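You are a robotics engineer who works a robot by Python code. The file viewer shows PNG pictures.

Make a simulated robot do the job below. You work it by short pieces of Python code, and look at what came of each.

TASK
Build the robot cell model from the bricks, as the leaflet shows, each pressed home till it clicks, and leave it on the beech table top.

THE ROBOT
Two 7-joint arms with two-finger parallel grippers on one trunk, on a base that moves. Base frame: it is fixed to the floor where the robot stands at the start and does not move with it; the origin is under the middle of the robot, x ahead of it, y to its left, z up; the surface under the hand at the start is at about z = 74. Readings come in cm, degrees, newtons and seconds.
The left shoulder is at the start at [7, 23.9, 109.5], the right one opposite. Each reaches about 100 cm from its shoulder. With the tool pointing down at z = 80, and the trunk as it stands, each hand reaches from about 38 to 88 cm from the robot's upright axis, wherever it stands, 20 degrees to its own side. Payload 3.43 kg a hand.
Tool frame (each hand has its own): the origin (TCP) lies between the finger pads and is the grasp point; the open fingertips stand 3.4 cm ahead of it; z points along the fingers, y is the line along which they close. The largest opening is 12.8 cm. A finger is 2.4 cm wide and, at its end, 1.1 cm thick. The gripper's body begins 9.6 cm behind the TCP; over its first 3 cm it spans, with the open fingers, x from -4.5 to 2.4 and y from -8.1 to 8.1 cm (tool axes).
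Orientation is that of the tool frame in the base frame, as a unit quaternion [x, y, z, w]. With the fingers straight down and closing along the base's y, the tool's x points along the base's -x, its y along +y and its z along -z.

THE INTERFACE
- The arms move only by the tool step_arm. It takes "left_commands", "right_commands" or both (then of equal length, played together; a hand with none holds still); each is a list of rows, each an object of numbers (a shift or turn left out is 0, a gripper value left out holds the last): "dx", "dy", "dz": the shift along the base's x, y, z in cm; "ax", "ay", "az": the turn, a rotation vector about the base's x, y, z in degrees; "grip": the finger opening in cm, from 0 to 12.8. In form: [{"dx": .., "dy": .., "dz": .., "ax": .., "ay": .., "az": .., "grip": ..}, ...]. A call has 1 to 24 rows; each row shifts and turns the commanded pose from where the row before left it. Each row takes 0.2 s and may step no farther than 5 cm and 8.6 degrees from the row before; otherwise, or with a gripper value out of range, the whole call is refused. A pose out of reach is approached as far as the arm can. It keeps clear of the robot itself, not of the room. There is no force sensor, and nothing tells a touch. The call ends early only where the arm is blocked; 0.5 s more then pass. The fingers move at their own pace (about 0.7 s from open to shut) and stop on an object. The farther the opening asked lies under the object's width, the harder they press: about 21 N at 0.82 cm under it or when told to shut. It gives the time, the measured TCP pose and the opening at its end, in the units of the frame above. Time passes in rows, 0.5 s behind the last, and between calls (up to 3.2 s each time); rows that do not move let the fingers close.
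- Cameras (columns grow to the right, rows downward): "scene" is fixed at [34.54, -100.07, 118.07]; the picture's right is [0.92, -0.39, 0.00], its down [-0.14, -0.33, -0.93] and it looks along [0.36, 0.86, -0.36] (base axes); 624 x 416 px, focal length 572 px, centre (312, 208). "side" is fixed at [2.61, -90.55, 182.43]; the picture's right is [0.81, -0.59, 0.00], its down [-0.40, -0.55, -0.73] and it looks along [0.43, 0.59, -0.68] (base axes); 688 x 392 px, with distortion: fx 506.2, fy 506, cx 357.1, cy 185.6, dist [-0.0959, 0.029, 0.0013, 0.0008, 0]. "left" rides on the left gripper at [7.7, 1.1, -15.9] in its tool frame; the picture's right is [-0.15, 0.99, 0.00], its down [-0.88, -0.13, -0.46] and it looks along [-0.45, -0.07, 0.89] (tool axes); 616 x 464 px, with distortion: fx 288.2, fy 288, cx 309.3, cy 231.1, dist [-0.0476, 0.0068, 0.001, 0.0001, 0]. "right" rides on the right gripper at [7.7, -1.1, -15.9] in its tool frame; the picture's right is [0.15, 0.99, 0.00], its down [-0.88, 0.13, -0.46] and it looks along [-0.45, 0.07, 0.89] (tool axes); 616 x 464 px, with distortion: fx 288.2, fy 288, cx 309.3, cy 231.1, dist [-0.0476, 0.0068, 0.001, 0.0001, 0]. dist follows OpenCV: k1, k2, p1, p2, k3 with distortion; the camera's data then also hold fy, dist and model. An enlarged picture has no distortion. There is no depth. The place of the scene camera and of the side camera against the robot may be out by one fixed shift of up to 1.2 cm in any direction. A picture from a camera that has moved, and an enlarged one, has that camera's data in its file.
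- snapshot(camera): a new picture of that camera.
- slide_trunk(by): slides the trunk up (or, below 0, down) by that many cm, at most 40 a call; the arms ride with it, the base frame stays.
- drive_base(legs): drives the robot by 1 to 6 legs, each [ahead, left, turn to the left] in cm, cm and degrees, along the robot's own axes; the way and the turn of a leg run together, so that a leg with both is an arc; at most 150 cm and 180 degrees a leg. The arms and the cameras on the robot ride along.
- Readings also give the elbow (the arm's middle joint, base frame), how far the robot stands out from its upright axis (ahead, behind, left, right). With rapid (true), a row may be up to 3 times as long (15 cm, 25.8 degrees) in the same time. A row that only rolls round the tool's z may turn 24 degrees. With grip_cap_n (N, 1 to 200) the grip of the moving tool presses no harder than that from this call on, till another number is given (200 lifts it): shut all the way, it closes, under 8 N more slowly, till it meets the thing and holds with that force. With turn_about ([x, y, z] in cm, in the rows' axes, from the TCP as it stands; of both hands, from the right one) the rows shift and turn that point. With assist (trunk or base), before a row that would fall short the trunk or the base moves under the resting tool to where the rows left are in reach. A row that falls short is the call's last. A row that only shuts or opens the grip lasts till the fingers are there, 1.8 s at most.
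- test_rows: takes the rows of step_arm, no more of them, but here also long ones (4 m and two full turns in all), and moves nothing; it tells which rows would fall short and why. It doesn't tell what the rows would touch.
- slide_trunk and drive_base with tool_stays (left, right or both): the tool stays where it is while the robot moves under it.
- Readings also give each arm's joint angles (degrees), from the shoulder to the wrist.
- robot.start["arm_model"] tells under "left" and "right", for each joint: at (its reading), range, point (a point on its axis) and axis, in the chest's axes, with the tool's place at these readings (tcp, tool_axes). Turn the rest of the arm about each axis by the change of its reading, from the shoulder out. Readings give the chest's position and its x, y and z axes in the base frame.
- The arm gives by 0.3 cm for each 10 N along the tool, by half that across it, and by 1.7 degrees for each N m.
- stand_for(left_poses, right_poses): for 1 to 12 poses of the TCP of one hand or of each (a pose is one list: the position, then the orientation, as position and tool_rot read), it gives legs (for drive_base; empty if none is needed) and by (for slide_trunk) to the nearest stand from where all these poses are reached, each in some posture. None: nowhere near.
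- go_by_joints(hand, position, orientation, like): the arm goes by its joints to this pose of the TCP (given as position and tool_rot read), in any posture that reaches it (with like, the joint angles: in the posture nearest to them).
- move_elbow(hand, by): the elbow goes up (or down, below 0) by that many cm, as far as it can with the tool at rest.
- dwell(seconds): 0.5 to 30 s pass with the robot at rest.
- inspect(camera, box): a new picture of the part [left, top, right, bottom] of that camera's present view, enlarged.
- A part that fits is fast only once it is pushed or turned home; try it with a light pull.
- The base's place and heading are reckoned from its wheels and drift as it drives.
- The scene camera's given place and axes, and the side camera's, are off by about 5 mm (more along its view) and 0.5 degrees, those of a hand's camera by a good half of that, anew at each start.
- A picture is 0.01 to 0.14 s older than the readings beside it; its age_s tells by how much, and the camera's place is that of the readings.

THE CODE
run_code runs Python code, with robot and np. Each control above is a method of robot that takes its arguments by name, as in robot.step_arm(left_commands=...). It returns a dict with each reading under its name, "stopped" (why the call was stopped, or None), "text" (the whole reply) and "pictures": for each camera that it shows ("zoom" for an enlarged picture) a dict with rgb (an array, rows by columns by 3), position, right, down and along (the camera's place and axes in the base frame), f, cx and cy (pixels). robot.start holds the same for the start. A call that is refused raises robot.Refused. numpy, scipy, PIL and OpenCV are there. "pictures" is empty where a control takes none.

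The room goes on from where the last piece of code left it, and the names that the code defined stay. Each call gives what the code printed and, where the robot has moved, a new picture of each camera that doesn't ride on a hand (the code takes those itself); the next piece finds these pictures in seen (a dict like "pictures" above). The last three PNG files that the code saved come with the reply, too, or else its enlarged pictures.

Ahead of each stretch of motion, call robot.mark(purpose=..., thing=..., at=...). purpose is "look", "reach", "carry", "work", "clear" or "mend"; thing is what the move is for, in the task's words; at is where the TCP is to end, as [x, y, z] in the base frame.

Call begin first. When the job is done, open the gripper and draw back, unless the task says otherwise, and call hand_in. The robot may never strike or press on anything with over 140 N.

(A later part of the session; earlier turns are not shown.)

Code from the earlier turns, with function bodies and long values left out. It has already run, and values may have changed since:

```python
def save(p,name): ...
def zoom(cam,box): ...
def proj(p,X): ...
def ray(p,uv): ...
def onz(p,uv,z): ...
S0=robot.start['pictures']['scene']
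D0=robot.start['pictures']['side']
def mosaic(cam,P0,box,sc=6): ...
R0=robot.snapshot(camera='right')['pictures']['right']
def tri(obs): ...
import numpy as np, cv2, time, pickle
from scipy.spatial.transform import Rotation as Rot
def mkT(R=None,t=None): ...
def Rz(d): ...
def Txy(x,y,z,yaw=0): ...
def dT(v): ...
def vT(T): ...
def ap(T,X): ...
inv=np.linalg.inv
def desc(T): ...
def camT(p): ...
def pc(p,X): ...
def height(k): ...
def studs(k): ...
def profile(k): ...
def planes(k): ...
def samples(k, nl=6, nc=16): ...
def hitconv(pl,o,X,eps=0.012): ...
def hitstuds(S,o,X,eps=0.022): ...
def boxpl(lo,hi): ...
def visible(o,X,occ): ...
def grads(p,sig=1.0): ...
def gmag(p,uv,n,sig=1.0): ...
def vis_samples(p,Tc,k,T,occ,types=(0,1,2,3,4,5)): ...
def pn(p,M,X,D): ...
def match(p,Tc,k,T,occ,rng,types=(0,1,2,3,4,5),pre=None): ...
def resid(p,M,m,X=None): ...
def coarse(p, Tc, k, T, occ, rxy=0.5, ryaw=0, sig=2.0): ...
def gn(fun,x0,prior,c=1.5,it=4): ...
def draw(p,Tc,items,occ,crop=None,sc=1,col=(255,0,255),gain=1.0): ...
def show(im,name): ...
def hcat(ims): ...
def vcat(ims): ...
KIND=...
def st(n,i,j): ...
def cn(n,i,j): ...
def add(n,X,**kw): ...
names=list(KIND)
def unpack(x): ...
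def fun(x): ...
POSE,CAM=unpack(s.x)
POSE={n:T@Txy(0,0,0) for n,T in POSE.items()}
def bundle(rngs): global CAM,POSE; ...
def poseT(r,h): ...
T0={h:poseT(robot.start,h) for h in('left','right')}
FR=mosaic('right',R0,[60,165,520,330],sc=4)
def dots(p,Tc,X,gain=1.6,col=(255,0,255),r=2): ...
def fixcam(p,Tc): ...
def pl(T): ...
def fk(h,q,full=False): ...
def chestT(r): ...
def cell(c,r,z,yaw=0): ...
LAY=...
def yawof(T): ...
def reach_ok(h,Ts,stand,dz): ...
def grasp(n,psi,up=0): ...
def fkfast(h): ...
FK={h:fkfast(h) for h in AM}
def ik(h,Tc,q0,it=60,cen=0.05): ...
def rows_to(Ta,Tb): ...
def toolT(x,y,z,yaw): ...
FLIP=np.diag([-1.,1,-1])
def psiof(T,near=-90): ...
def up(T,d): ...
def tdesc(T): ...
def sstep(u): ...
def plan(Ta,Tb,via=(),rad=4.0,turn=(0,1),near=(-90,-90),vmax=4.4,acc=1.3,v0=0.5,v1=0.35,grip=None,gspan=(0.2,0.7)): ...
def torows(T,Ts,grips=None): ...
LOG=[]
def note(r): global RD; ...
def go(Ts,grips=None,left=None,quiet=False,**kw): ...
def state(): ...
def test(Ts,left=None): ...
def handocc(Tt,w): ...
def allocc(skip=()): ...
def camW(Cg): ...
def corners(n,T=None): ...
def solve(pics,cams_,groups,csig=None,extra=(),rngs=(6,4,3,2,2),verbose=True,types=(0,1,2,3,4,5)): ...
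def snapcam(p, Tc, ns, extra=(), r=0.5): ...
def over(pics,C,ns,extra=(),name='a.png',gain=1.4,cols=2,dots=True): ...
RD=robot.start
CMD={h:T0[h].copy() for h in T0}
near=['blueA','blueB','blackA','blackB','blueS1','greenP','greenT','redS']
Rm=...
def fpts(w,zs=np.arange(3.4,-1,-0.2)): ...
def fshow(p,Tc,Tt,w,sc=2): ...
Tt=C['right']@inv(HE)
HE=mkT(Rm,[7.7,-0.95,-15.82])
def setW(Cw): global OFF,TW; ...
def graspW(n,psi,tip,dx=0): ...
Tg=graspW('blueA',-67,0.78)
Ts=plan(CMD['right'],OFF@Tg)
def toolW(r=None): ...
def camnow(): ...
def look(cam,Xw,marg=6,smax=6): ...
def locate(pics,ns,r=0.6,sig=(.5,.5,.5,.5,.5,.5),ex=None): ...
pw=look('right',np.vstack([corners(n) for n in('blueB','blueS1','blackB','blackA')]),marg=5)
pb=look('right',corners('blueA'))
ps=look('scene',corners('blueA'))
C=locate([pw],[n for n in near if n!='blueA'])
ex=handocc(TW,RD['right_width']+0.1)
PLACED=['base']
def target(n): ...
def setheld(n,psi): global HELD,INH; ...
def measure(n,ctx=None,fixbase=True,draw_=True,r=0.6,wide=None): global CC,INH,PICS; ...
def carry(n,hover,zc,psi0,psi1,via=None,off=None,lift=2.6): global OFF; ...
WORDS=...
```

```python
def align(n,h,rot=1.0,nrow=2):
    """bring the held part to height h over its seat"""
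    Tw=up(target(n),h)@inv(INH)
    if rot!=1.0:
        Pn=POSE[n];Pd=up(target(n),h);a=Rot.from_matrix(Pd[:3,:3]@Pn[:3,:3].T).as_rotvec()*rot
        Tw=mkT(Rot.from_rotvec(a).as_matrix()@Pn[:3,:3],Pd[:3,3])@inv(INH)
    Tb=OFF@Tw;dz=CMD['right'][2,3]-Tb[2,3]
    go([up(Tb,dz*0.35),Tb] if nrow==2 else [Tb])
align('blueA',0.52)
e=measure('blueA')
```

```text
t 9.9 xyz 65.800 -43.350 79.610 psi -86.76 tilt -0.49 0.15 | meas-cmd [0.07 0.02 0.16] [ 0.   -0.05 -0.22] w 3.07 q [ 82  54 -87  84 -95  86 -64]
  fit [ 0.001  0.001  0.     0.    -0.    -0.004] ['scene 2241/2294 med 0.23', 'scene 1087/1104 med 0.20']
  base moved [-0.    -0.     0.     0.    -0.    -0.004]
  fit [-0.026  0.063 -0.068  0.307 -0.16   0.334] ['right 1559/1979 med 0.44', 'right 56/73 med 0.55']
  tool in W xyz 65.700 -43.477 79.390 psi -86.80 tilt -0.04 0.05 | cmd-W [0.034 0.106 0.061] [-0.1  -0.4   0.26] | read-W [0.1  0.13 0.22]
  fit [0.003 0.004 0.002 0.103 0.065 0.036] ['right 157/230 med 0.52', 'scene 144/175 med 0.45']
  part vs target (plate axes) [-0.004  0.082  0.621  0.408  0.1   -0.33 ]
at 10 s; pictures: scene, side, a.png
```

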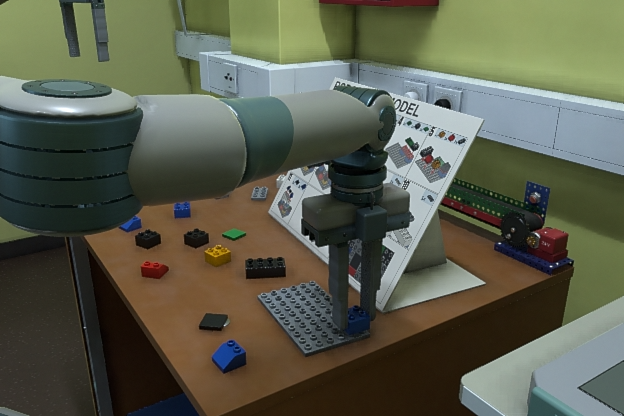

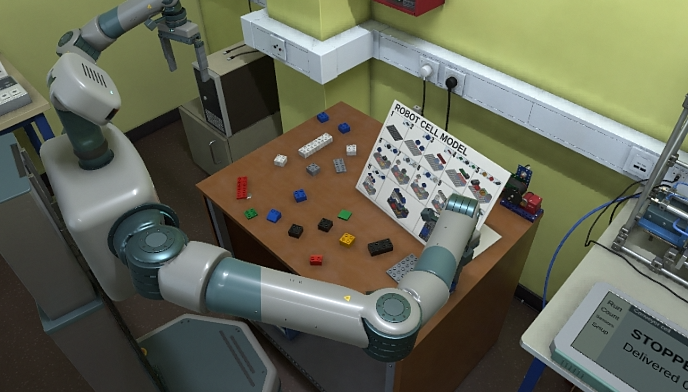

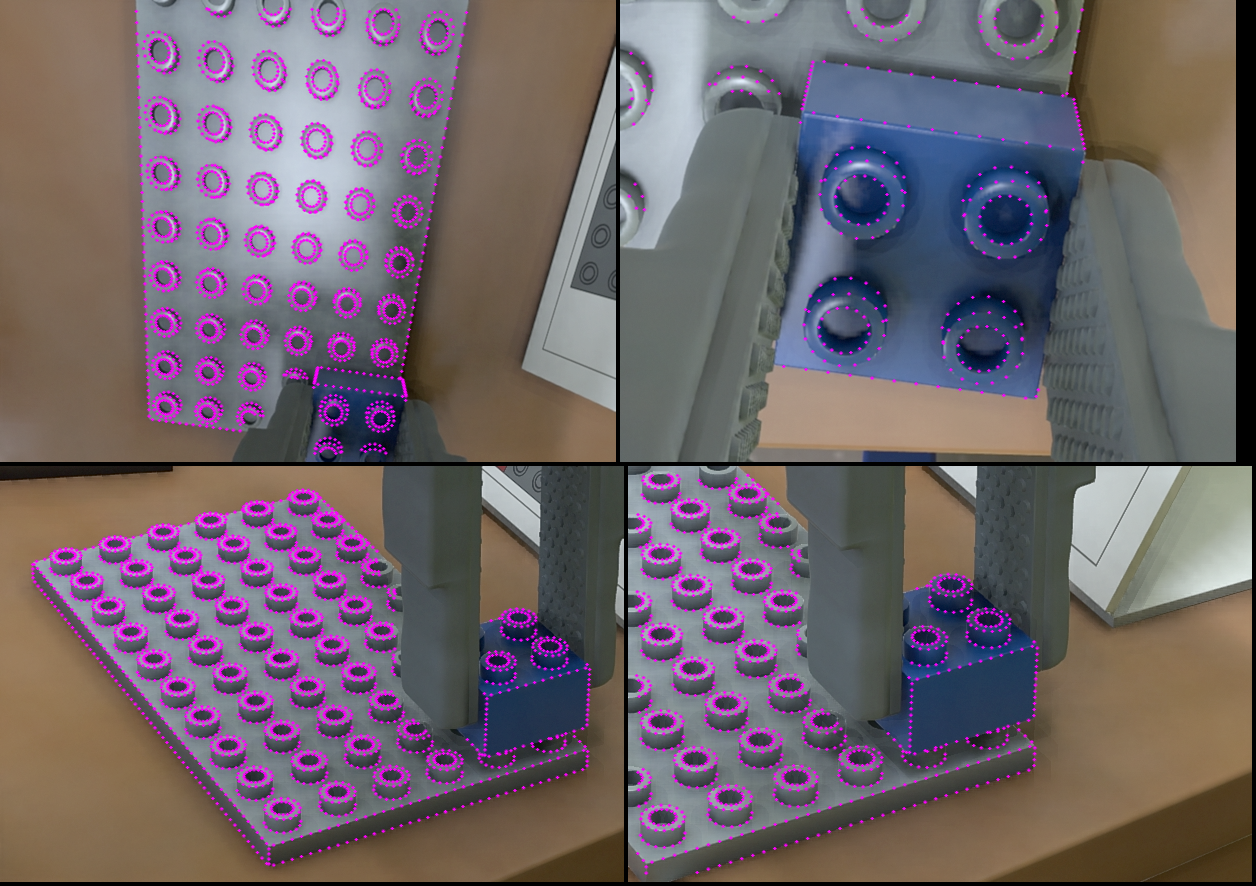

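```python
robot.mark(purpose='work',thing='press the blue 2x2 brick home',at=[float(v) for v in (OFF@target('blueA')@inv(INH))[:3,3]])
def seatcmd(n,rot=0.5,tr=0.7):
    Pn=POSE[n];Pd=target(n);a=Rot.from_matrix(Pd[:3,:3]@Pn[:3,:3].T).as_rotvec()*rot
    p=Pd[:3,3].copy();p[:2]=Pn[:2,3]+tr*(Pd[:2,3]-Pn[:2,3])
    return OFF@mkT(Rot.from_rotvec(a).as_matrix()@Pn[:3,:3],p)@inv(INH)
SEAT=seatcmd('blueA')
go([up(SEAT,h) for h in(0.4,0.15,-0.1,-0.3)])
OFF=CMD['right']@inv(up(target('blueA'),0.1)@inv(INH))
e=measure('blueA');print(vT(INH))
```

```text
t 10.9 xyz 65.710 -43.390 79.190 psi -86.76 tilt -0.66 0.47 | meas-cmd [-0.03  0.03  0.66] [-0.12 -0.16 -0.38] w 3.07 q [ 81  54 -87  83 -95  85 -64]
  fit [-0.003 -0.007  0.     0.    -0.    -0.147] ['scene 2180/2239 med 0.22', 'scene 1013/1035 med 0.20']
  base moved [ 0.     0.036  0.     0.    -0.    -0.147]
  fit [ 0.002  0.097 -0.146  0.272 -0.024  0.338] ['right 1530/1940 med 0.42', 'right 44/59 med 0.63']
  tool in W xyz 65.669 -43.504 79.052 psi -86.78 tilt -0.24 0.15 | cmd-W [ 0.071  0.089 -0.522] [-0.2  -0.26  0.41] | read-W [0.04 0.11 0.14]
  fit [ 0.002  0.002 -0.005  0.049  0.042  0.044] ['right 154/230 med 0.55', 'scene 140/175 med 0.45']
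  part vs target (plate axes) [-0.005  0.023  0.278  0.338 -0.05  -0.121]
[   0.098   -0.034    4.086 -127.231 -126.638    0.361]
at 11 s; pictures: scene, side, a.png
```

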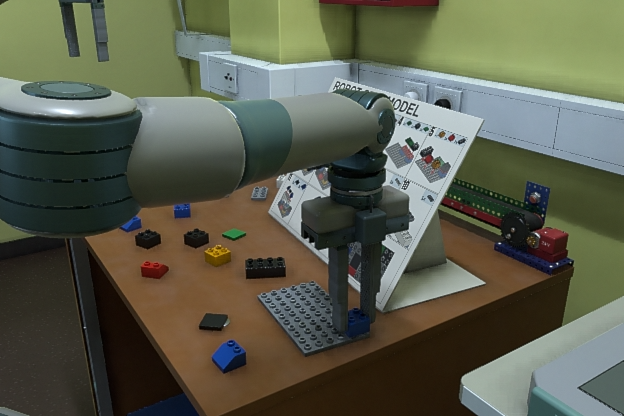

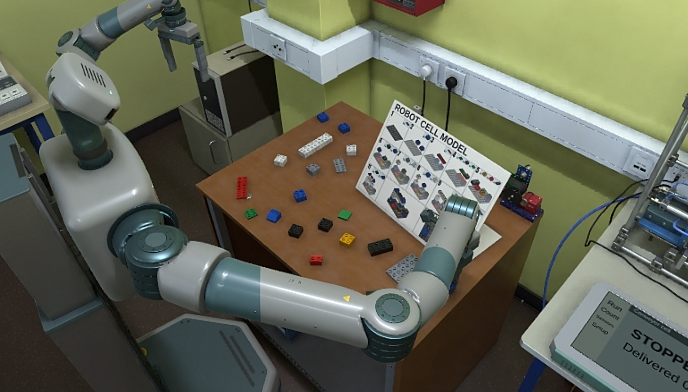

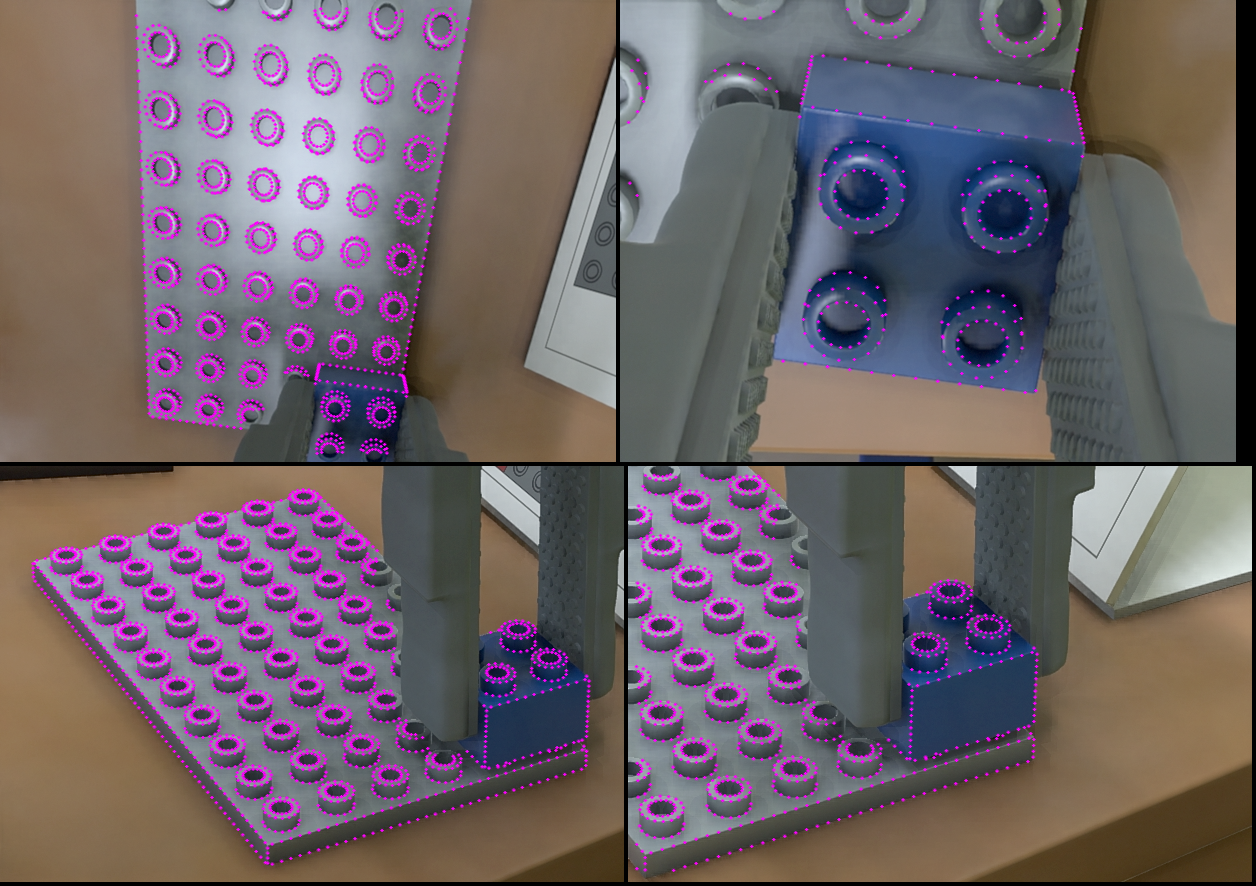

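```python
go([up(SEAT,h) for h in(-0.55,-0.8)])
def offread(bias):
    global OFF
    T=toolW();T[:3,3]=np.array(RD['right_position'])-bias;T[:3,:3]=TW[:3,:3];OFF=CMD['right']@inv(T)
offread(np.array([.05,.11,.16]))
e=measure('blueA');print(vT(INH))
```

```text
t 11.8 xyz 65.810 -43.290 78.880 psi -86.51 tilt -0.42 0.39 | meas-cmd [0.07 0.13 0.85] [-0.04  0.08 -0.14] w 3.07 q [ 81  54 -87  83 -95  85 -64]
  fit [-0.002 -0.001  0.     0.    -0.     0.005] ['scene 2177/2231 med 0.22', 'scene 995/1025 med 0.21']
  base moved [-0.002 -0.001  0.     0.    -0.     0.005]
  fit [ 0.015  0.032 -0.045  0.026 -0.043 -0.185] ['right 1527/1930 med 0.40', 'right 42/59 med 0.54']
  tool in W xyz 65.679 -43.506 78.776 psi -86.64 tilt -0.11 0.15 | cmd-W [ 0.062  0.091 -0.746] [-0.2  -0.39  0.26] | read-W [0.13 0.22 0.1 ]
  fit [-0.    -0.003  0.003  0.053 -0.034  0.048] ['right 156/229 med 0.45', 'scene 144/175 med 0.44']
  part vs target (plate axes) [-0.004  0.02   0.005  0.399  0.041  0.067]
[   0.096   -0.035    4.082 -127.275 -126.576    0.458]
at 12 s; pictures: scene, side, a.png
```

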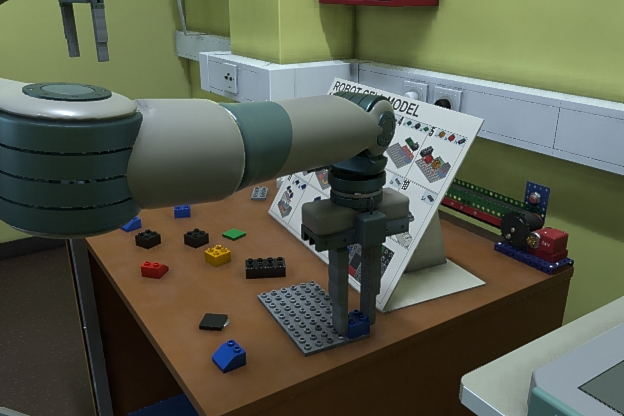

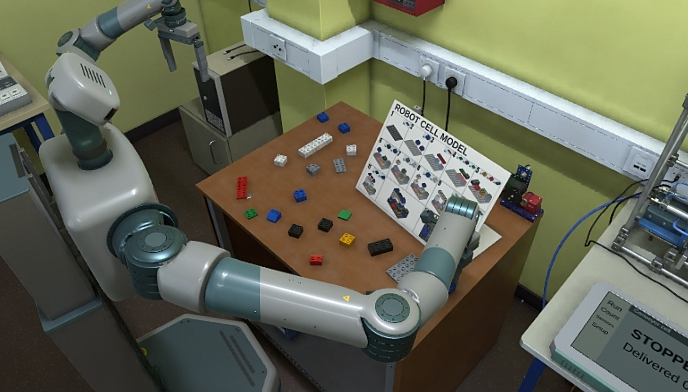

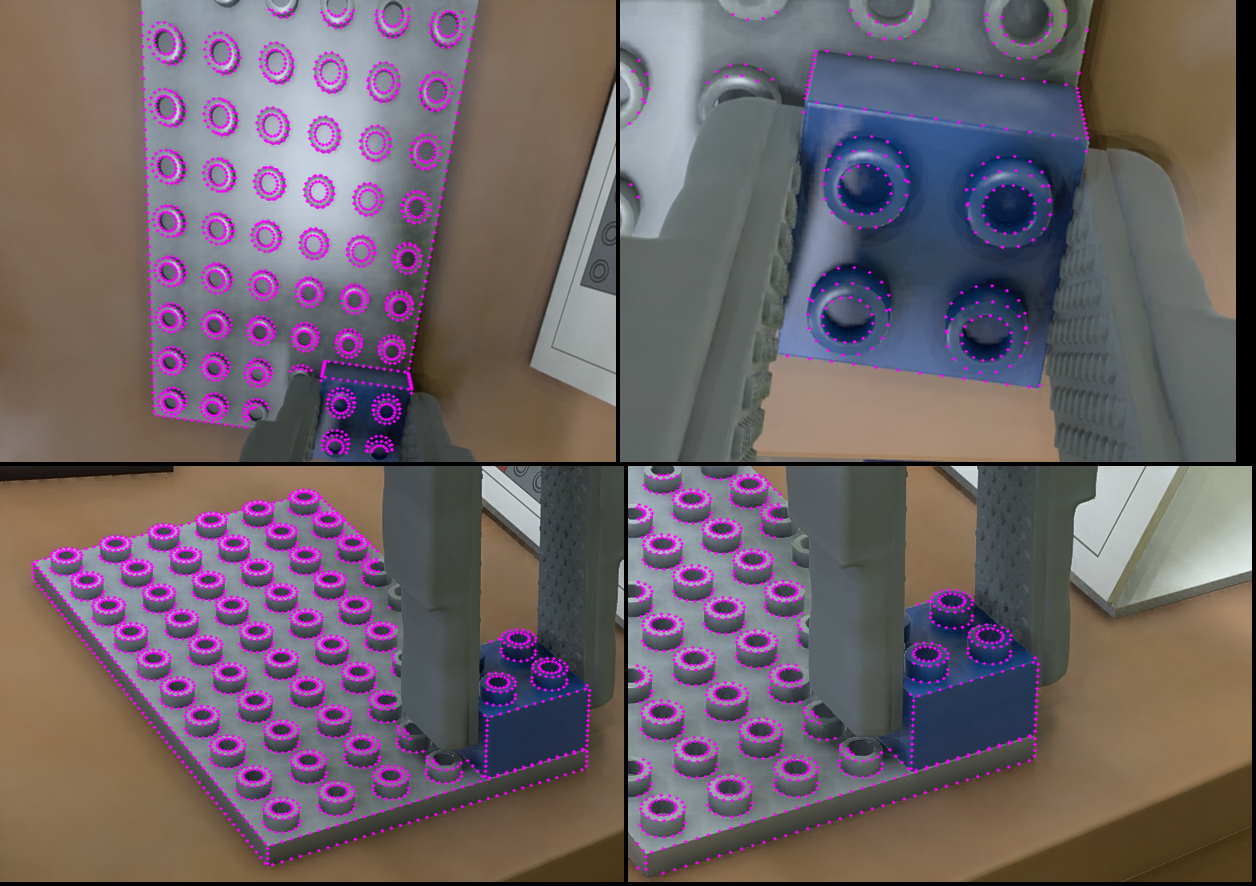

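```python
before=PICS[3]
robot.mark(purpose='work',thing='light pull on the blue 2x2 brick',at=[float(v) for v in up(SEAT,0.25)[:3,3]])
go([up(SEAT,h) for h in(-0.2,0.25)])
offread(np.array([.08,.15,.14]))
def pullcheck(n):
    ps=look('scene',np.vstack([corners(m) for m in PLACED]+[corners(n)]),marg=3,smax=5);ps2=look('scene',np.vstack([corners(n),corners(n,target(n))]))
    keep={m:POSE[m].copy() for m in PLACED+[n]};ex=handocc(toolW(),RD['right_width']+0.1);C=dict(scene=CAM['scene'])
    Fr=target(n);POSE[n]=up(Fr,0.15)
    solve([ps,ps2],C,[(PLACED,Fr,np.array([.03,.03,.3,2,2,.5]))],extra=ex,rngs=(10,8,5,3,2,2))
    lift=vT(inv(Fr)@target(n));POSE[n]=target(n)
    solve([ps2],C,[([n],POSE[n],np.array([.01,.01,.3,.2,.2,.2]))],extra=ex,rngs=(8,5,3,2))
    print('  model lifted under the part by %.3f, part above its seat %.3f'%(lift[2],vT(inv(target(n))@POSE[n])[2]))
    over([ps,ps2],C,PLACED+[n],ex,name='b.png',dots=False);POSE.update(keep);return ps2
p=pullcheck('blueA')
show(cv2.resize(hcat([before['rgb'][200:,200:500],p['rgb'][200:,200:500]]),None,fx=2,fy=2,interpolation=cv2.INTER_CUBIC),'c.png')
```

```text
t 12.8 xyz 65.720 -43.460 79.410 psi -86.44 tilt -0.42 0.55 | meas-cmd [-0.02 -0.04  0.33] [-0.21  0.08 -0.06] w 3.07 q [ 81  54 -86  84 -95  86 -64]
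  fit [-0.031  0.018 -0.041 -0.011  0.013  0.006] ['scene 1113/2275 med 0.54', 'scene 437/1072 med 0.58']
  fit [-0.001  0.001  0.008 -0.02  -0.004  0.025] ['scene 64/172 med 0.62']
  model lifted under the part by -0.041, part above its seat 0.008
at 13 s; pictures: scene, side, b.png, c.png
```

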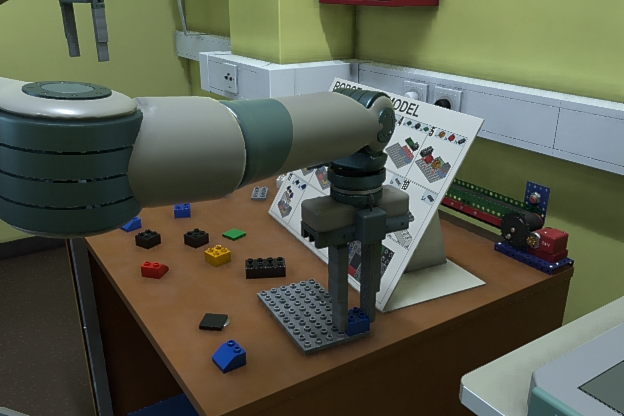

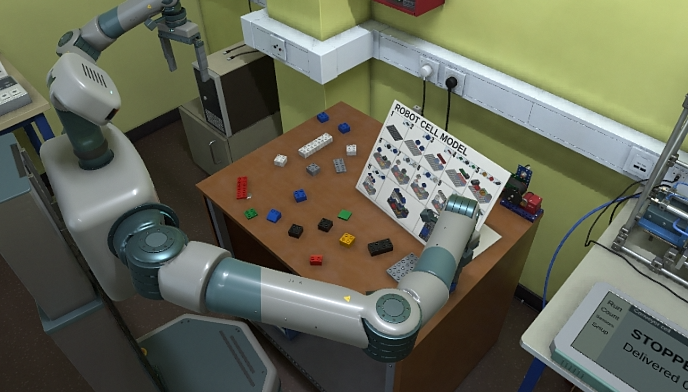

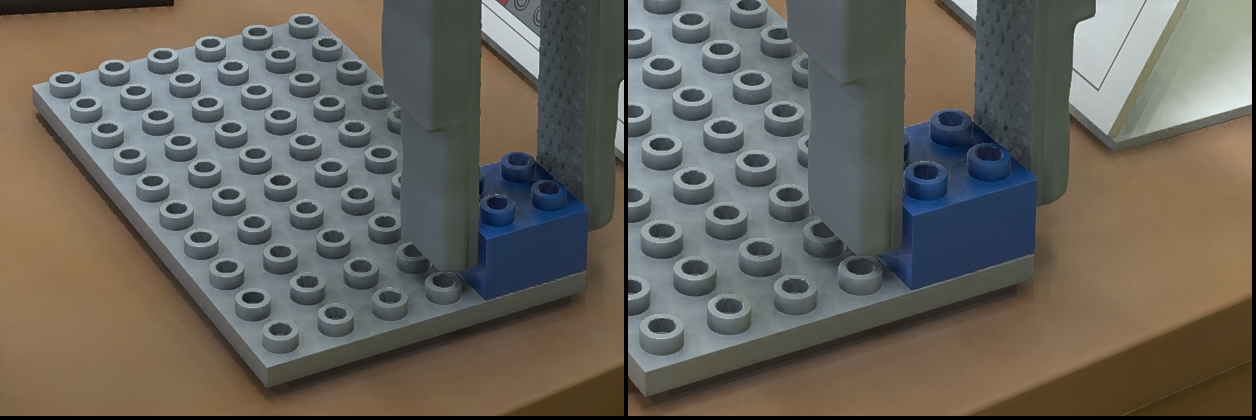

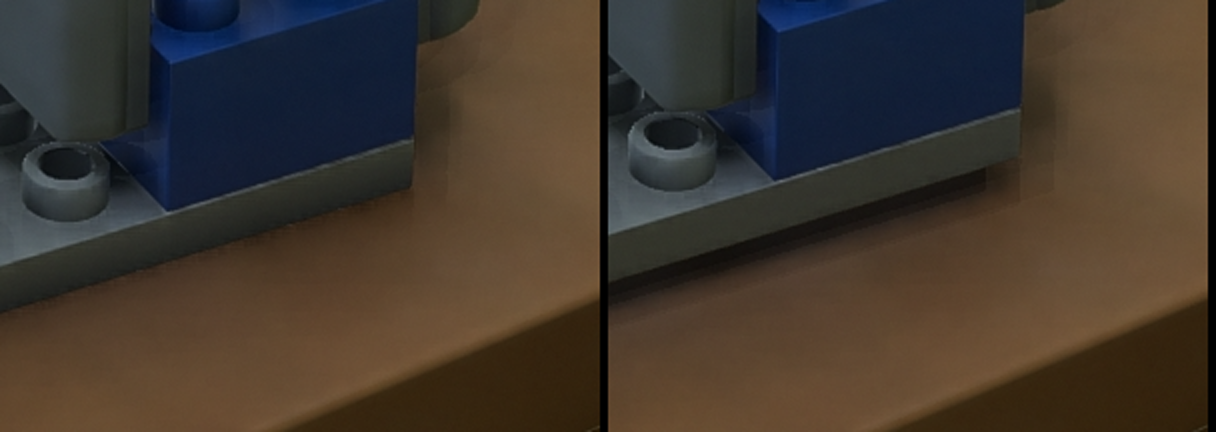

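```python
for r in LOG: print(r['clock'],r['chest position'],np.array(r['chest axes'])[2],r['right_position'],r['trunk travel left (down, up)'],(chestT(r)@FK['right'](np.array(r['right_joint angles']))[0])[:3,3], r['left_position'])
print(RD['text'])
print(SEAT[:3,3])
```

```text
3.9 [0.35, 0.16, 109.58] [0.003 0.002 1.   ] [50.85, 1.23, 81.64] [-57.5, 36.5] [50.469  1.279 81.879] [41.98, 52.2, 103.89]
5.4 [0.35, 0.17, 109.58] [0.003 0.002 1.   ] [50.86, 0.98, 78.2] [-57.5, 36.5] [50.584  1.065 78.526] [41.98, 52.19, 103.9]
9.0 [0.33, 0.03, 109.91] [0.003 0.001 1.   ] [65.69, -43.66, 80.02] [-57.5, 36.5] [ 65.408 -43.573  80.442] [41.87, 51.97, 103.86]
9.9 [0.34, 0.02, 109.9] [0.003 0.    1.   ] [65.8, -43.35, 79.61] [-57.5, 36.5] [ 65.388 -43.309  79.906] [41.88, 51.97, 103.86]
10.9 [0.34, 0.12, 109.85] [0.002 0.001 1.   ] [65.71, -43.39, 79.19] [-57.5, 36.5] [ 65.486 -43.356  79.528] [41.82, 52.01, 103.86]
11.8 [0.29, 0.16, 109.85] [0.002 0.001 1.   ] [65.81, -43.29, 78.88] [-57.5, 36.5] [ 65.516 -43.274  79.238] [41.94, 52.18, 103.96]
12.8 [0.29, -0.01, 109.81] [0.003 0.001 1.   ] [65.72, -43.46, 79.41] [-57.5, 36.5] [ 65.302 -43.343  79.59 ] [41.84, 52.29, 103.95]
clock: 12.8
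left_position: [41.84, 52.29, 103.95]
left_tool_rot: [-0.216, 0.976, 0.0, 0.001]
left_width: 12.79
left_joint angles: [107.8, 83.4, -79.4, 113.8, -76.1, 114.6, -121.5]
left_elbow: [14.08, 66.26, 112.9]
right_position: [65.72, -43.46, 79.41]
right_tool_rot: [0.685, 0.729, -0.001, 0.006]
right_width: 3.07
right_joint angles: [81.2, 54.3, -86.5, 83.6, -95.3, 85.5, -64.2]
right_elbow: [34.37, -56.65, 105.65]
right joints allow a turn about the tool's z of: [230.0, -100.0]
trunk travel left (down, up): [-57.5, 36.5]
robot x, y, heading: [0.35, -0.4, 0.1]
stands out: [72.2, 29.9, 73.4, 64.1]
chest position: [0.29, -0.01, 109.81]
chest axes: [[1.0, 0.0001, -0.0032], [-0.0001, 1.0, -0.0005], [0.0032, 0.0005, 1.0]]
[ 65.74  -43.415  78.83 ]
at 13 s; pictures: none, as the robot has not moved
```

```python
OFFS=[(np.array([50.7,1.0]),np.array([0.04,-0.14,-0.03])),(np.array([65.7,-43.5]),np.array([0.03,0.12,0.09]))]
def offat(p):
    w=np.array([1/(np.linalg.norm(q-p[:2])**2+9)**1.5*1.15**i for i,(q,o) in enumerate(OFFS)]);return (w[:,None]*np.array([o for q,o in OFFS])).sum(0)/w.sum()
def learn(): OFFS.append((TW[:2,3].copy(),CMD['right'][:3,3]-TW[:3,3]))
def release(n,w=3.9,h=-0.2):
    robot.mark(purpose='clear',thing=WORDS[n],at=[float(v) for v in up(SEAT,3)[:3,3]])
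    T=up(SEAT,h);go([T,T],grips=[None,w],quiet=True)
    POSE[n]=target(n)
    if n not in PLACED: PLACED.append(n)
def reach(n,psi,tip,zc,psi0,w=4.8,stop=0.0,via=None,dx=0,rise=2.2,w0=3.9):
    global OFF,TG
    TG=graspW(n,psi,tip,dx);off=offat(TG[:3,3]);Tb=Txy(*off)@up(TG,stop);Ta=CMD['right'];a=Ta[:3,3];b=Tb[:3,3]
    za=max(zc,a[2]+rise+2);zb=max(zc,TG[2,3]+5.5)
    v=[np.r_[a[:2],za]]+([np.r_[q,max(za,zc)] for q in via] if via else [])+[np.r_[b[:2],zb]]
    rad=[(za-a[2]-rise,7)]+[12]*(len(v)-2)+[(7,zb-TG[2,3]-2.2)]
    Ts=plan(Ta,Tb,via=v,rad=rad,turn=(rise+1.0,3.0-stop),near=(psi0,psi))
    t=test(Ts)
    if 'every row' not in t: print(t);raise RuntimeError('reach')
    robot.mark(purpose='reach',thing=WORDS[n],at=[float(v) for v in (Txy(*off)@TG)[:3,3]])
    N=len(Ts);go(Ts,grips=[None if i<N//3 else w for i in range(N)]);OFF=Txy(*off)
def seepick(n,sig=(.5,.5,.4,.25,.25,.4),draw_=True):
    global PICS,CC
    loose=[m for m in names if m not in PLACED];d={m:np.linalg.norm(POSE[m][:2,3]-POSE[n][:2,3]) for m in names}
    Ci=inv(camnow());ns=[m for m in names if d[m]<17 and (proj(fixcam(R0,camnow()),POSE[m][:3,3])[1]<290) and (m in loose or m=='base')]
    pw=look('right',np.vstack([corners(m) for m in ns]),marg=5);pb=look('right',corners(n),marg=4);ps=look('scene',corners(n))
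    PICS=[pw,pb,ps];CC=locate([pb,pw] if len(ns)==1 else [pw,pb],ns,sig=sig)
    print('  used',ns,'| tool vs grasp (tool axes)',vT(inv(TG)@TW).round(2));learn()
    if draw_: over(PICS,CC,names,handocc(TW,RD['right_width']),cols=3)
def grab(n,psi,w=2.0,tol=0.1):
    e=vT(inv(TG)@TW);Tb=OFF@TG
    if np.abs(e[:3]).max()>tol or np.abs(e[3:]).max()>0.9:
        go([Tb,Tb],grips=[None,w])
    else: go([CMD['right'].copy()],grips=[w])
    # the pads centre and square the part
    Tt=toolW();L=inv(Tt)@POSE[n];k=round(np.degrees(np.arctan2((FLIP@L[:3,:3])[1,0],(FLIP@L[:3,:3])[0,0]))/90)*90
    a=Rot.from_matrix(L[:3,:3]@(FLIP@Rz(k)).T).as_rotvec()
    POSE[n]=Tt@mkT(Rot.from_rotvec([0,a[1],0]).as_matrix()@FLIP@Rz(k),[L[0,3],-0.034,L[2,3]-0.015])
    setheld(n,psi)
release('blueA')
reach('blueB',-102.6,0.75,83.5,-86)
seepick('blueB')
```

```text
t 17.4 xyz 53.390 7.950 78.400 psi -102.66 tilt 0.02 0.16 | meas-cmd [0.01 0.11 0.23] [-0.16  0.02 -0.04] w 4.77 q [ 82   7 -90  96 -99  89  12]
  fit [ 0.055  0.038 -0.157  0.014 -0.021  0.074] ['right 818/961 med 0.31', 'right 193/254 med 0.48']
  tool in W xyz 53.190 7.881 78.356 psi -102.70 tilt -0.02 -0.01 | cmd-W [ 0.187 -0.045 -0.188] [-0.01  0.02  0.08] | read-W [0.2  0.07 0.04]
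  used ['blueB', 'greenP', 'grey', 'blueS1'] | tool vs grasp (tool axes) [-0.12 -0.12 -0.16 -0.01  0.02  0.08]
at 17 s; pictures: scene, side, a.png
```

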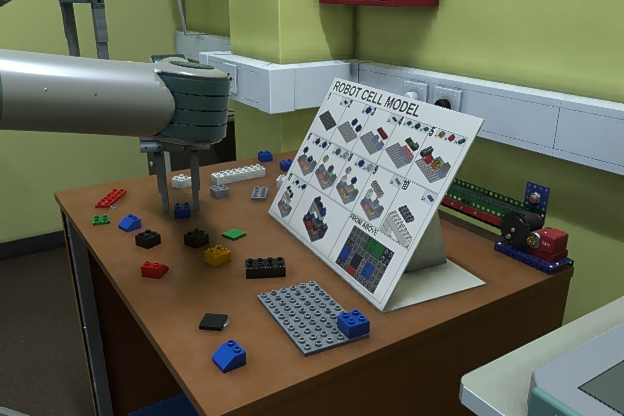

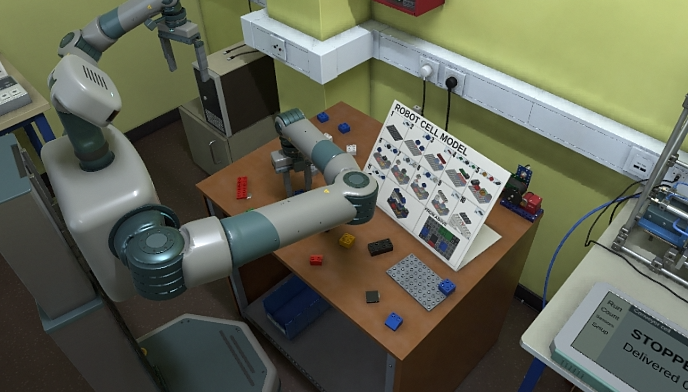

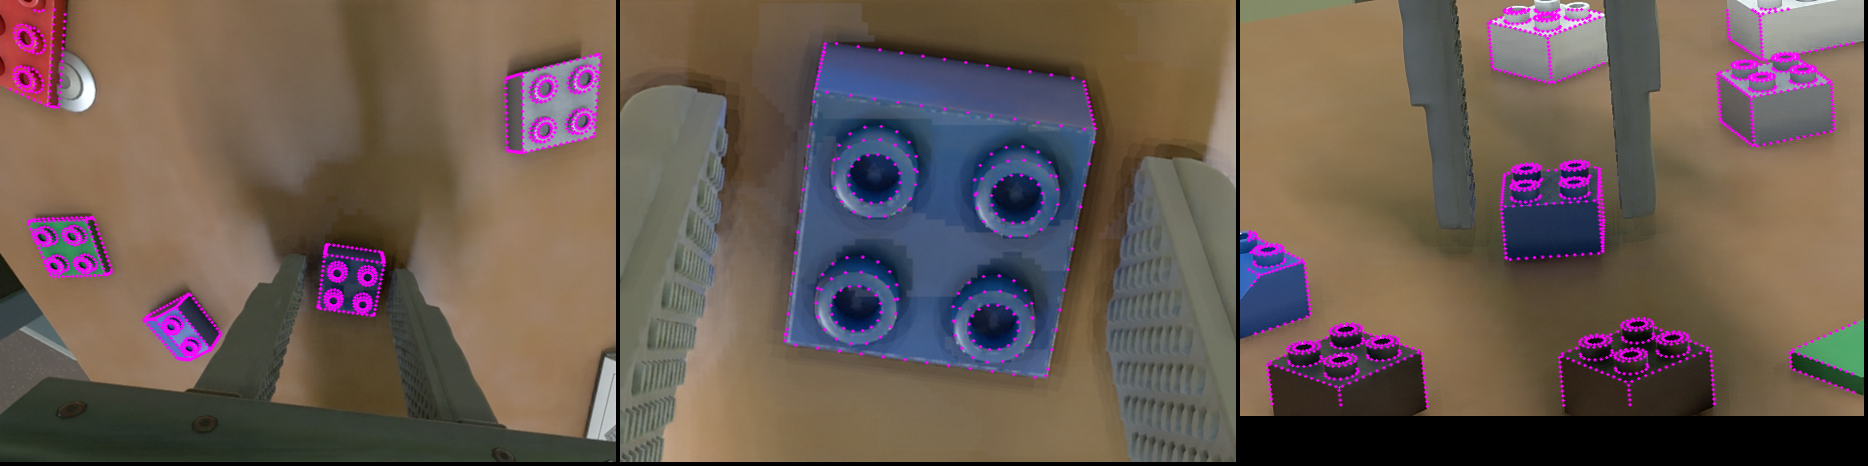

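```python
def seemodel(draw_=False,check=None):
    allc=np.vstack([corners(m) for m in PLACED]);ps=look('scene',allc,marg=3,smax=6);pics=[ps];ex=handocc(toolW(),RD['right_width']+0.1);B0=POSE['base'].copy()
    if check: pics.append(look('scene',corners(check)))
    d=snapcam(ps,CAM['scene'],PLACED,ex,r=0.4)
    for m in PLACED: POSE[m]=Txy(*d)@POSE[m]
    C=dict(scene=CAM['scene'])
    solve(pics,C,[(PLACED,POSE['base'],np.array([.3,.3,0,0,0,2]))],extra=ex,rngs=(5,4,3,2),verbose=False)
    print('  base moved',vT(inv(B0)@POSE['base']).round(3)[[0,1,5]],desc(POSE['base']))
    if check:
        solve(pics,C,[([check],POSE[check],np.array([.01,.01,.3,1,1,.2]))],extra=ex,rngs=(6,4,3,2));POSE[check]=target(check)
    if draw_: over(pics,C,PLACED,ex,name='c.png',dots=False)
seemodel(check='blueA')
grab('blueB',-86,tol=0.2)
carry('blueB',0.4,84,-102,-86,off=offat(target('blueB')[:3,3]))
e=measure('blueB');learn()
```

```text
base moved [-0.044  0.004 -0.029] xyz 62.010 -37.256 74.048 yaw 3.58 tilt(nx,ny) -0.00 -0.00
  fit [ 0.001  0.     0.011  0.105 -0.363  0.011] ['scene 262/269 med 0.27', 'scene 258/269 med 0.28']
t 18.0 xyz 53.350 7.970 78.410 psi -102.66 tilt 0.02 0.16 | meas-cmd [-0.03  0.13  0.24] [-0.16  0.02 -0.04] w 3.07 q [ 82   7 -90  96 -98  90  12]
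  held blueB tool psi at target -86.4
t 21.6 xyz 65.520 -37.060 80.010 psi -86.44 tilt 0.32 0.01 | meas-cmd [ 0.24 -0.    0.13] [-0.03  0.32 -0.02] w 3.07 q [ 83  50 -88  88 -94  87 -56]
  fit [ 0.007  0.008 -0.    -0.    -0.    -0.008] ['scene 2261/2336 med 0.23', 'scene 1474/1535 med 0.23']
  base moved [ 0.     0.002 -0.    -0.    -0.    -0.008]
  fit [ 0.054  0.021 -0.197 -0.042 -0.198 -0.106] ['right 1738/2041 med 0.35', 'right 84/130 med 0.70']
  tool in W xyz 65.540 -37.202 79.976 psi -86.41 tilt 0.21 0.07 | cmd-W [-0.264  0.142 -0.097] [ 0.09 -0.21 -0.01] | read-W [-0.02  0.14  0.03]
  fit [-0.007  0.007 -0.024  0.234  0.536  0.298] ['right 156/230 med 0.52', 'scene 148/178 med 0.50']
  part vs target (plate axes) [ 0.269 -0.043  0.971  0.16   0.753  0.311]
at 22 s; pictures: scene, side, a.png
```

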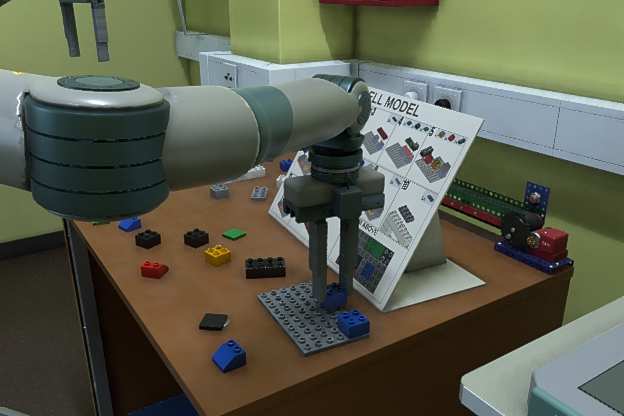

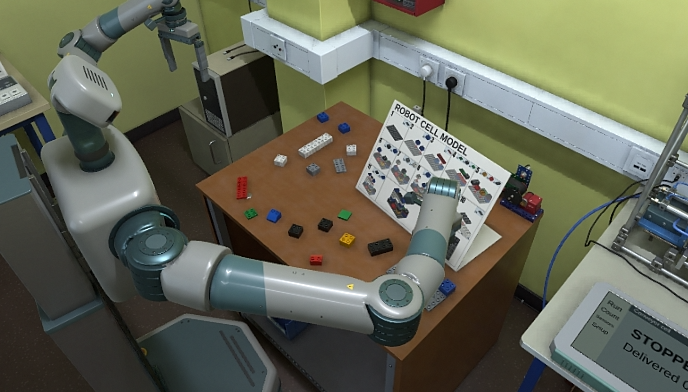

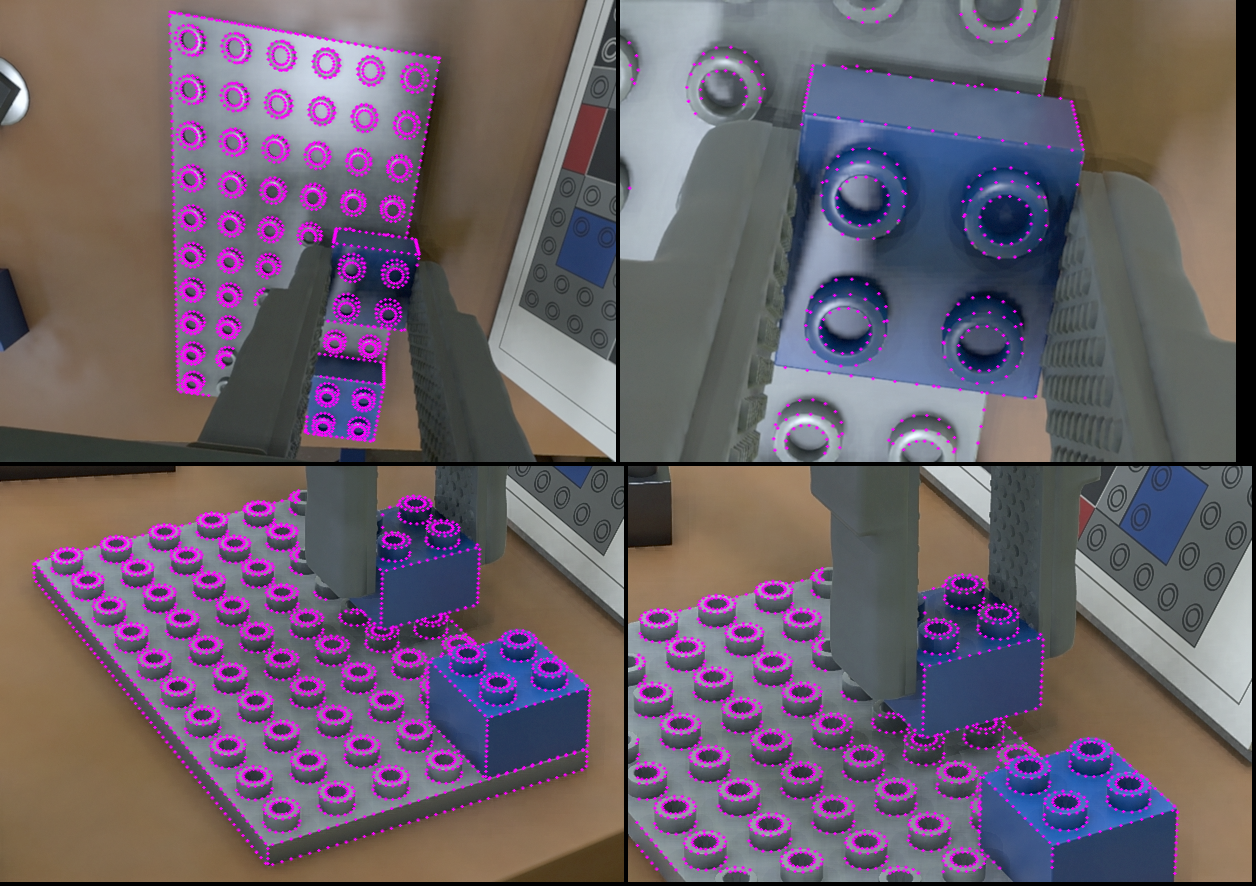

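```python
align('blueB',0.55,rot=0.6)
e=measure('blueB',draw_=False);learn()
```

```text
t 22.3 xyz 65.090 -36.920 79.560 psi -86.44 tilt -0.09 0.24 | meas-cmd [0.12 0.11 0.1 ] [-0.19  0.37  0.17] w 3.07 q [ 83  51 -88  89 -95  86 -55]
  fit [ 0.01   0.009 -0.    -0.    -0.    -0.003] ['scene 2211/2297 med 0.24', 'scene 1459/1516 med 0.23']
  base moved [-0.    -0.001 -0.    -0.    -0.    -0.003]
  fit [-0.013 -0.03   0.032 -0.094  0.003 -0.216] ['right 1725/2003 med 0.32', 'right 100/148 med 0.62']
  tool in W xyz 64.999 -37.085 79.512 psi -86.41 tilt -0.17 0.25 | cmd-W [-0.026  0.056 -0.053] [ 0.2  -0.28 -0.2 ] | read-W [0.09 0.16 0.05]
  fit [-0.004  0.003  0.006 -0.039  0.086 -0.024] ['right 159/230 med 0.47', 'scene 155/181 med 0.43']
  part vs target (plate axes) [-0.24   0.096  0.512 -0.084  0.468  0.296]
at 22 s; pictures: scene, side, 277_zoom.png, 278_zoom.png, 279_zoom.png
```

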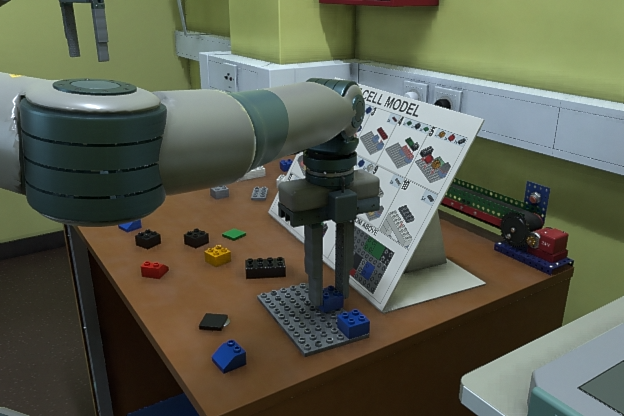

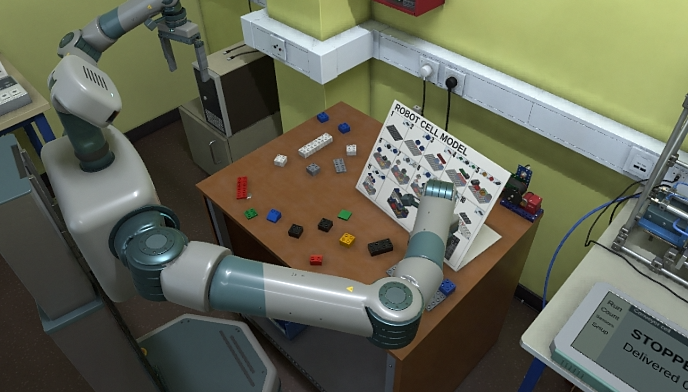

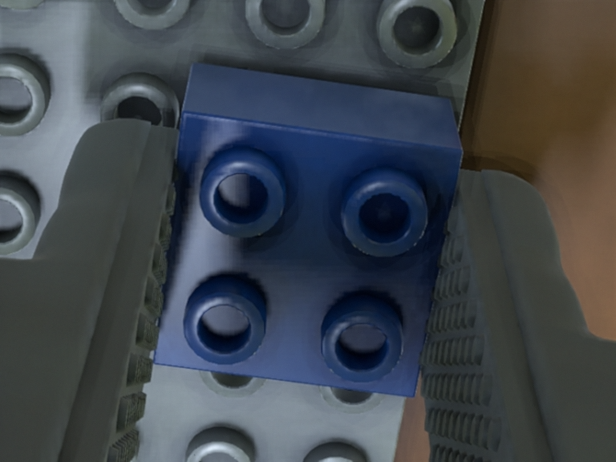

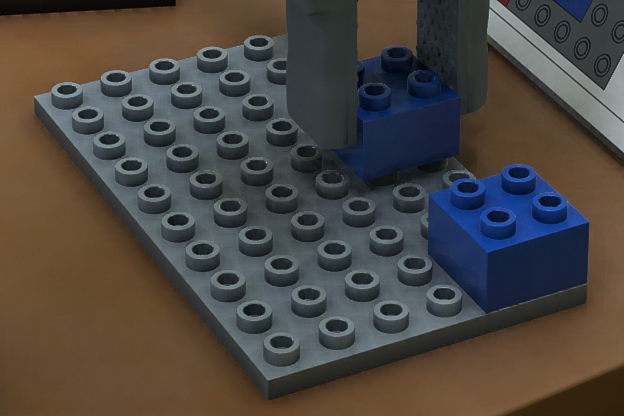

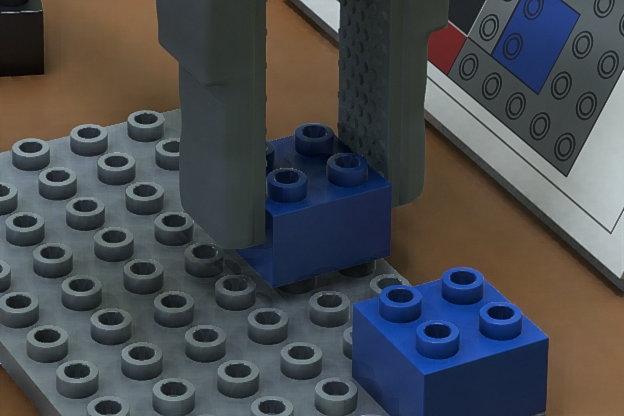

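```python
OFFS.pop(-2)
align('blueB',0.45,rot=0.3,nrow=1)
e=measure('blueB',draw_=False);learn();show(PICS[3]['rgb'][::2,::2],'a.png')
```

```text
t 23.0 xyz 65.280 -37.070 79.600 psi -86.76 tilt -0.73 0.06 | meas-cmd [0.07 0.04 0.2 ] [-0.04 -0.14 -0.06] w 3.07 q [ 82  51 -87  89 -95  86 -55]
  fit [ 0.009  0.007 -0.    -0.    -0.     0.001] ['scene 2219/2291 med 0.24', 'scene 1472/1518 med 0.24']
  base moved [ 0.    -0.    -0.    -0.    -0.     0.001]
  fit [ 0.009  0.045 -0.078  0.08   0.128  0.451] ['right 1706/1987 med 0.33', 'right 91/140 med 0.60']
  tool in W xyz 65.138 -37.158 79.541 psi -86.84 tilt -0.60 0.07 | cmd-W [ 0.069  0.045 -0.144] [0.05 0.01 0.14] | read-W [0.14 0.09 0.06]
  fit [0.001 0.004 0.002 0.077 0.006 0.008] ['right 162/230 med 0.46', 'scene 145/181 med 0.43']
  part vs target (plate axes) [-0.07   0.03   0.543  0.147  0.03  -0.129]
at 23 s; pictures: scene, side, a.png
```

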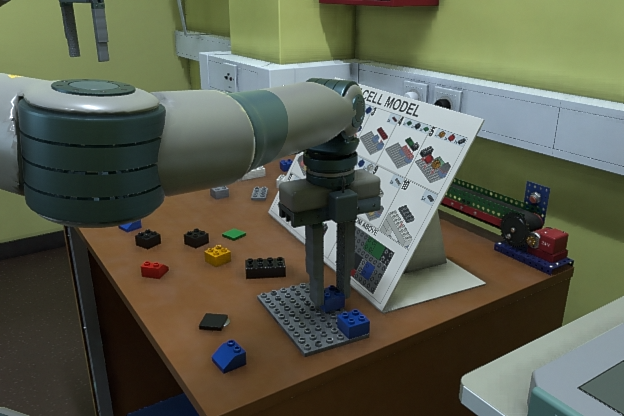

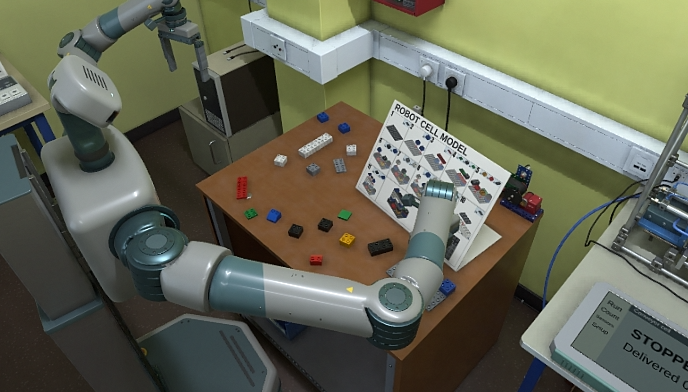

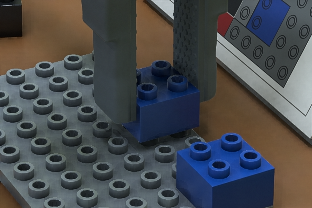

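```python
def press(n,depth=0.85,tr=0.6,rot=0.3,hs=None,draw_=True):
    global SEAT,OFF
    SEAT=seatcmd(n,rot,tr);base_off=OFF.copy()
    robot.mark(purpose='work',thing='press the %s home'%WORDS[n],at=[float(v) for v in SEAT[:3,3]])
    hs=hs or [0.35,0.1,-0.25*depth,-0.6*depth,-depth]
    go([up(SEAT,h) for h in hs])
    OFF=CMD['right']@inv(up(target(n),0.1)@inv(INH))
    I0=INH.copy();e=measure(n,draw_=draw_);print('  slip',vT(inv(I0)@INH).round(2));return e
e=press('blueB')
```

```text
t 24.2 xyz 65.160 -36.970 79.570 psi -86.76 tilt -0.73 0.06 | meas-cmd [-0.09  0.15  1.57] [ 0.   -0.13 -0.1 ] w 3.07 q [ 82  51 -87  89 -95  86 -55]
  fit [ 0.011  0.007 -0.    -0.    -0.    -0.005] ['scene 2193/2249 med 0.24', 'scene 1476/1515 med 0.22']
  base moved [ 0.002 -0.001 -0.    -0.    -0.    -0.005]
  fit [ 0.048  0.084 -0.294  0.113  0.077  0.139] ['right 1646/1954 med 0.33', 'right 93/149 med 0.55']
  tool in W xyz 65.091 -37.141 79.401 psi -86.80 tilt -0.75 0.08 | cmd-W [ 0.158  0.017 -1.397] [0.02 0.14 0.14] | read-W [0.07 0.17 0.17]
  fit [-0.005 -0.001  0.005 -0.027  0.058 -0.014] ['right 148/230 med 0.52', 'scene 152/182 med 0.47']
  part vs target (plate axes) [-0.112  0.048  0.408  0.105 -0.057 -0.096]
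  slip [-0.01 -0.    0.   -0.03  0.06 -0.01]
at 24 s; pictures: scene, side, a.png
```

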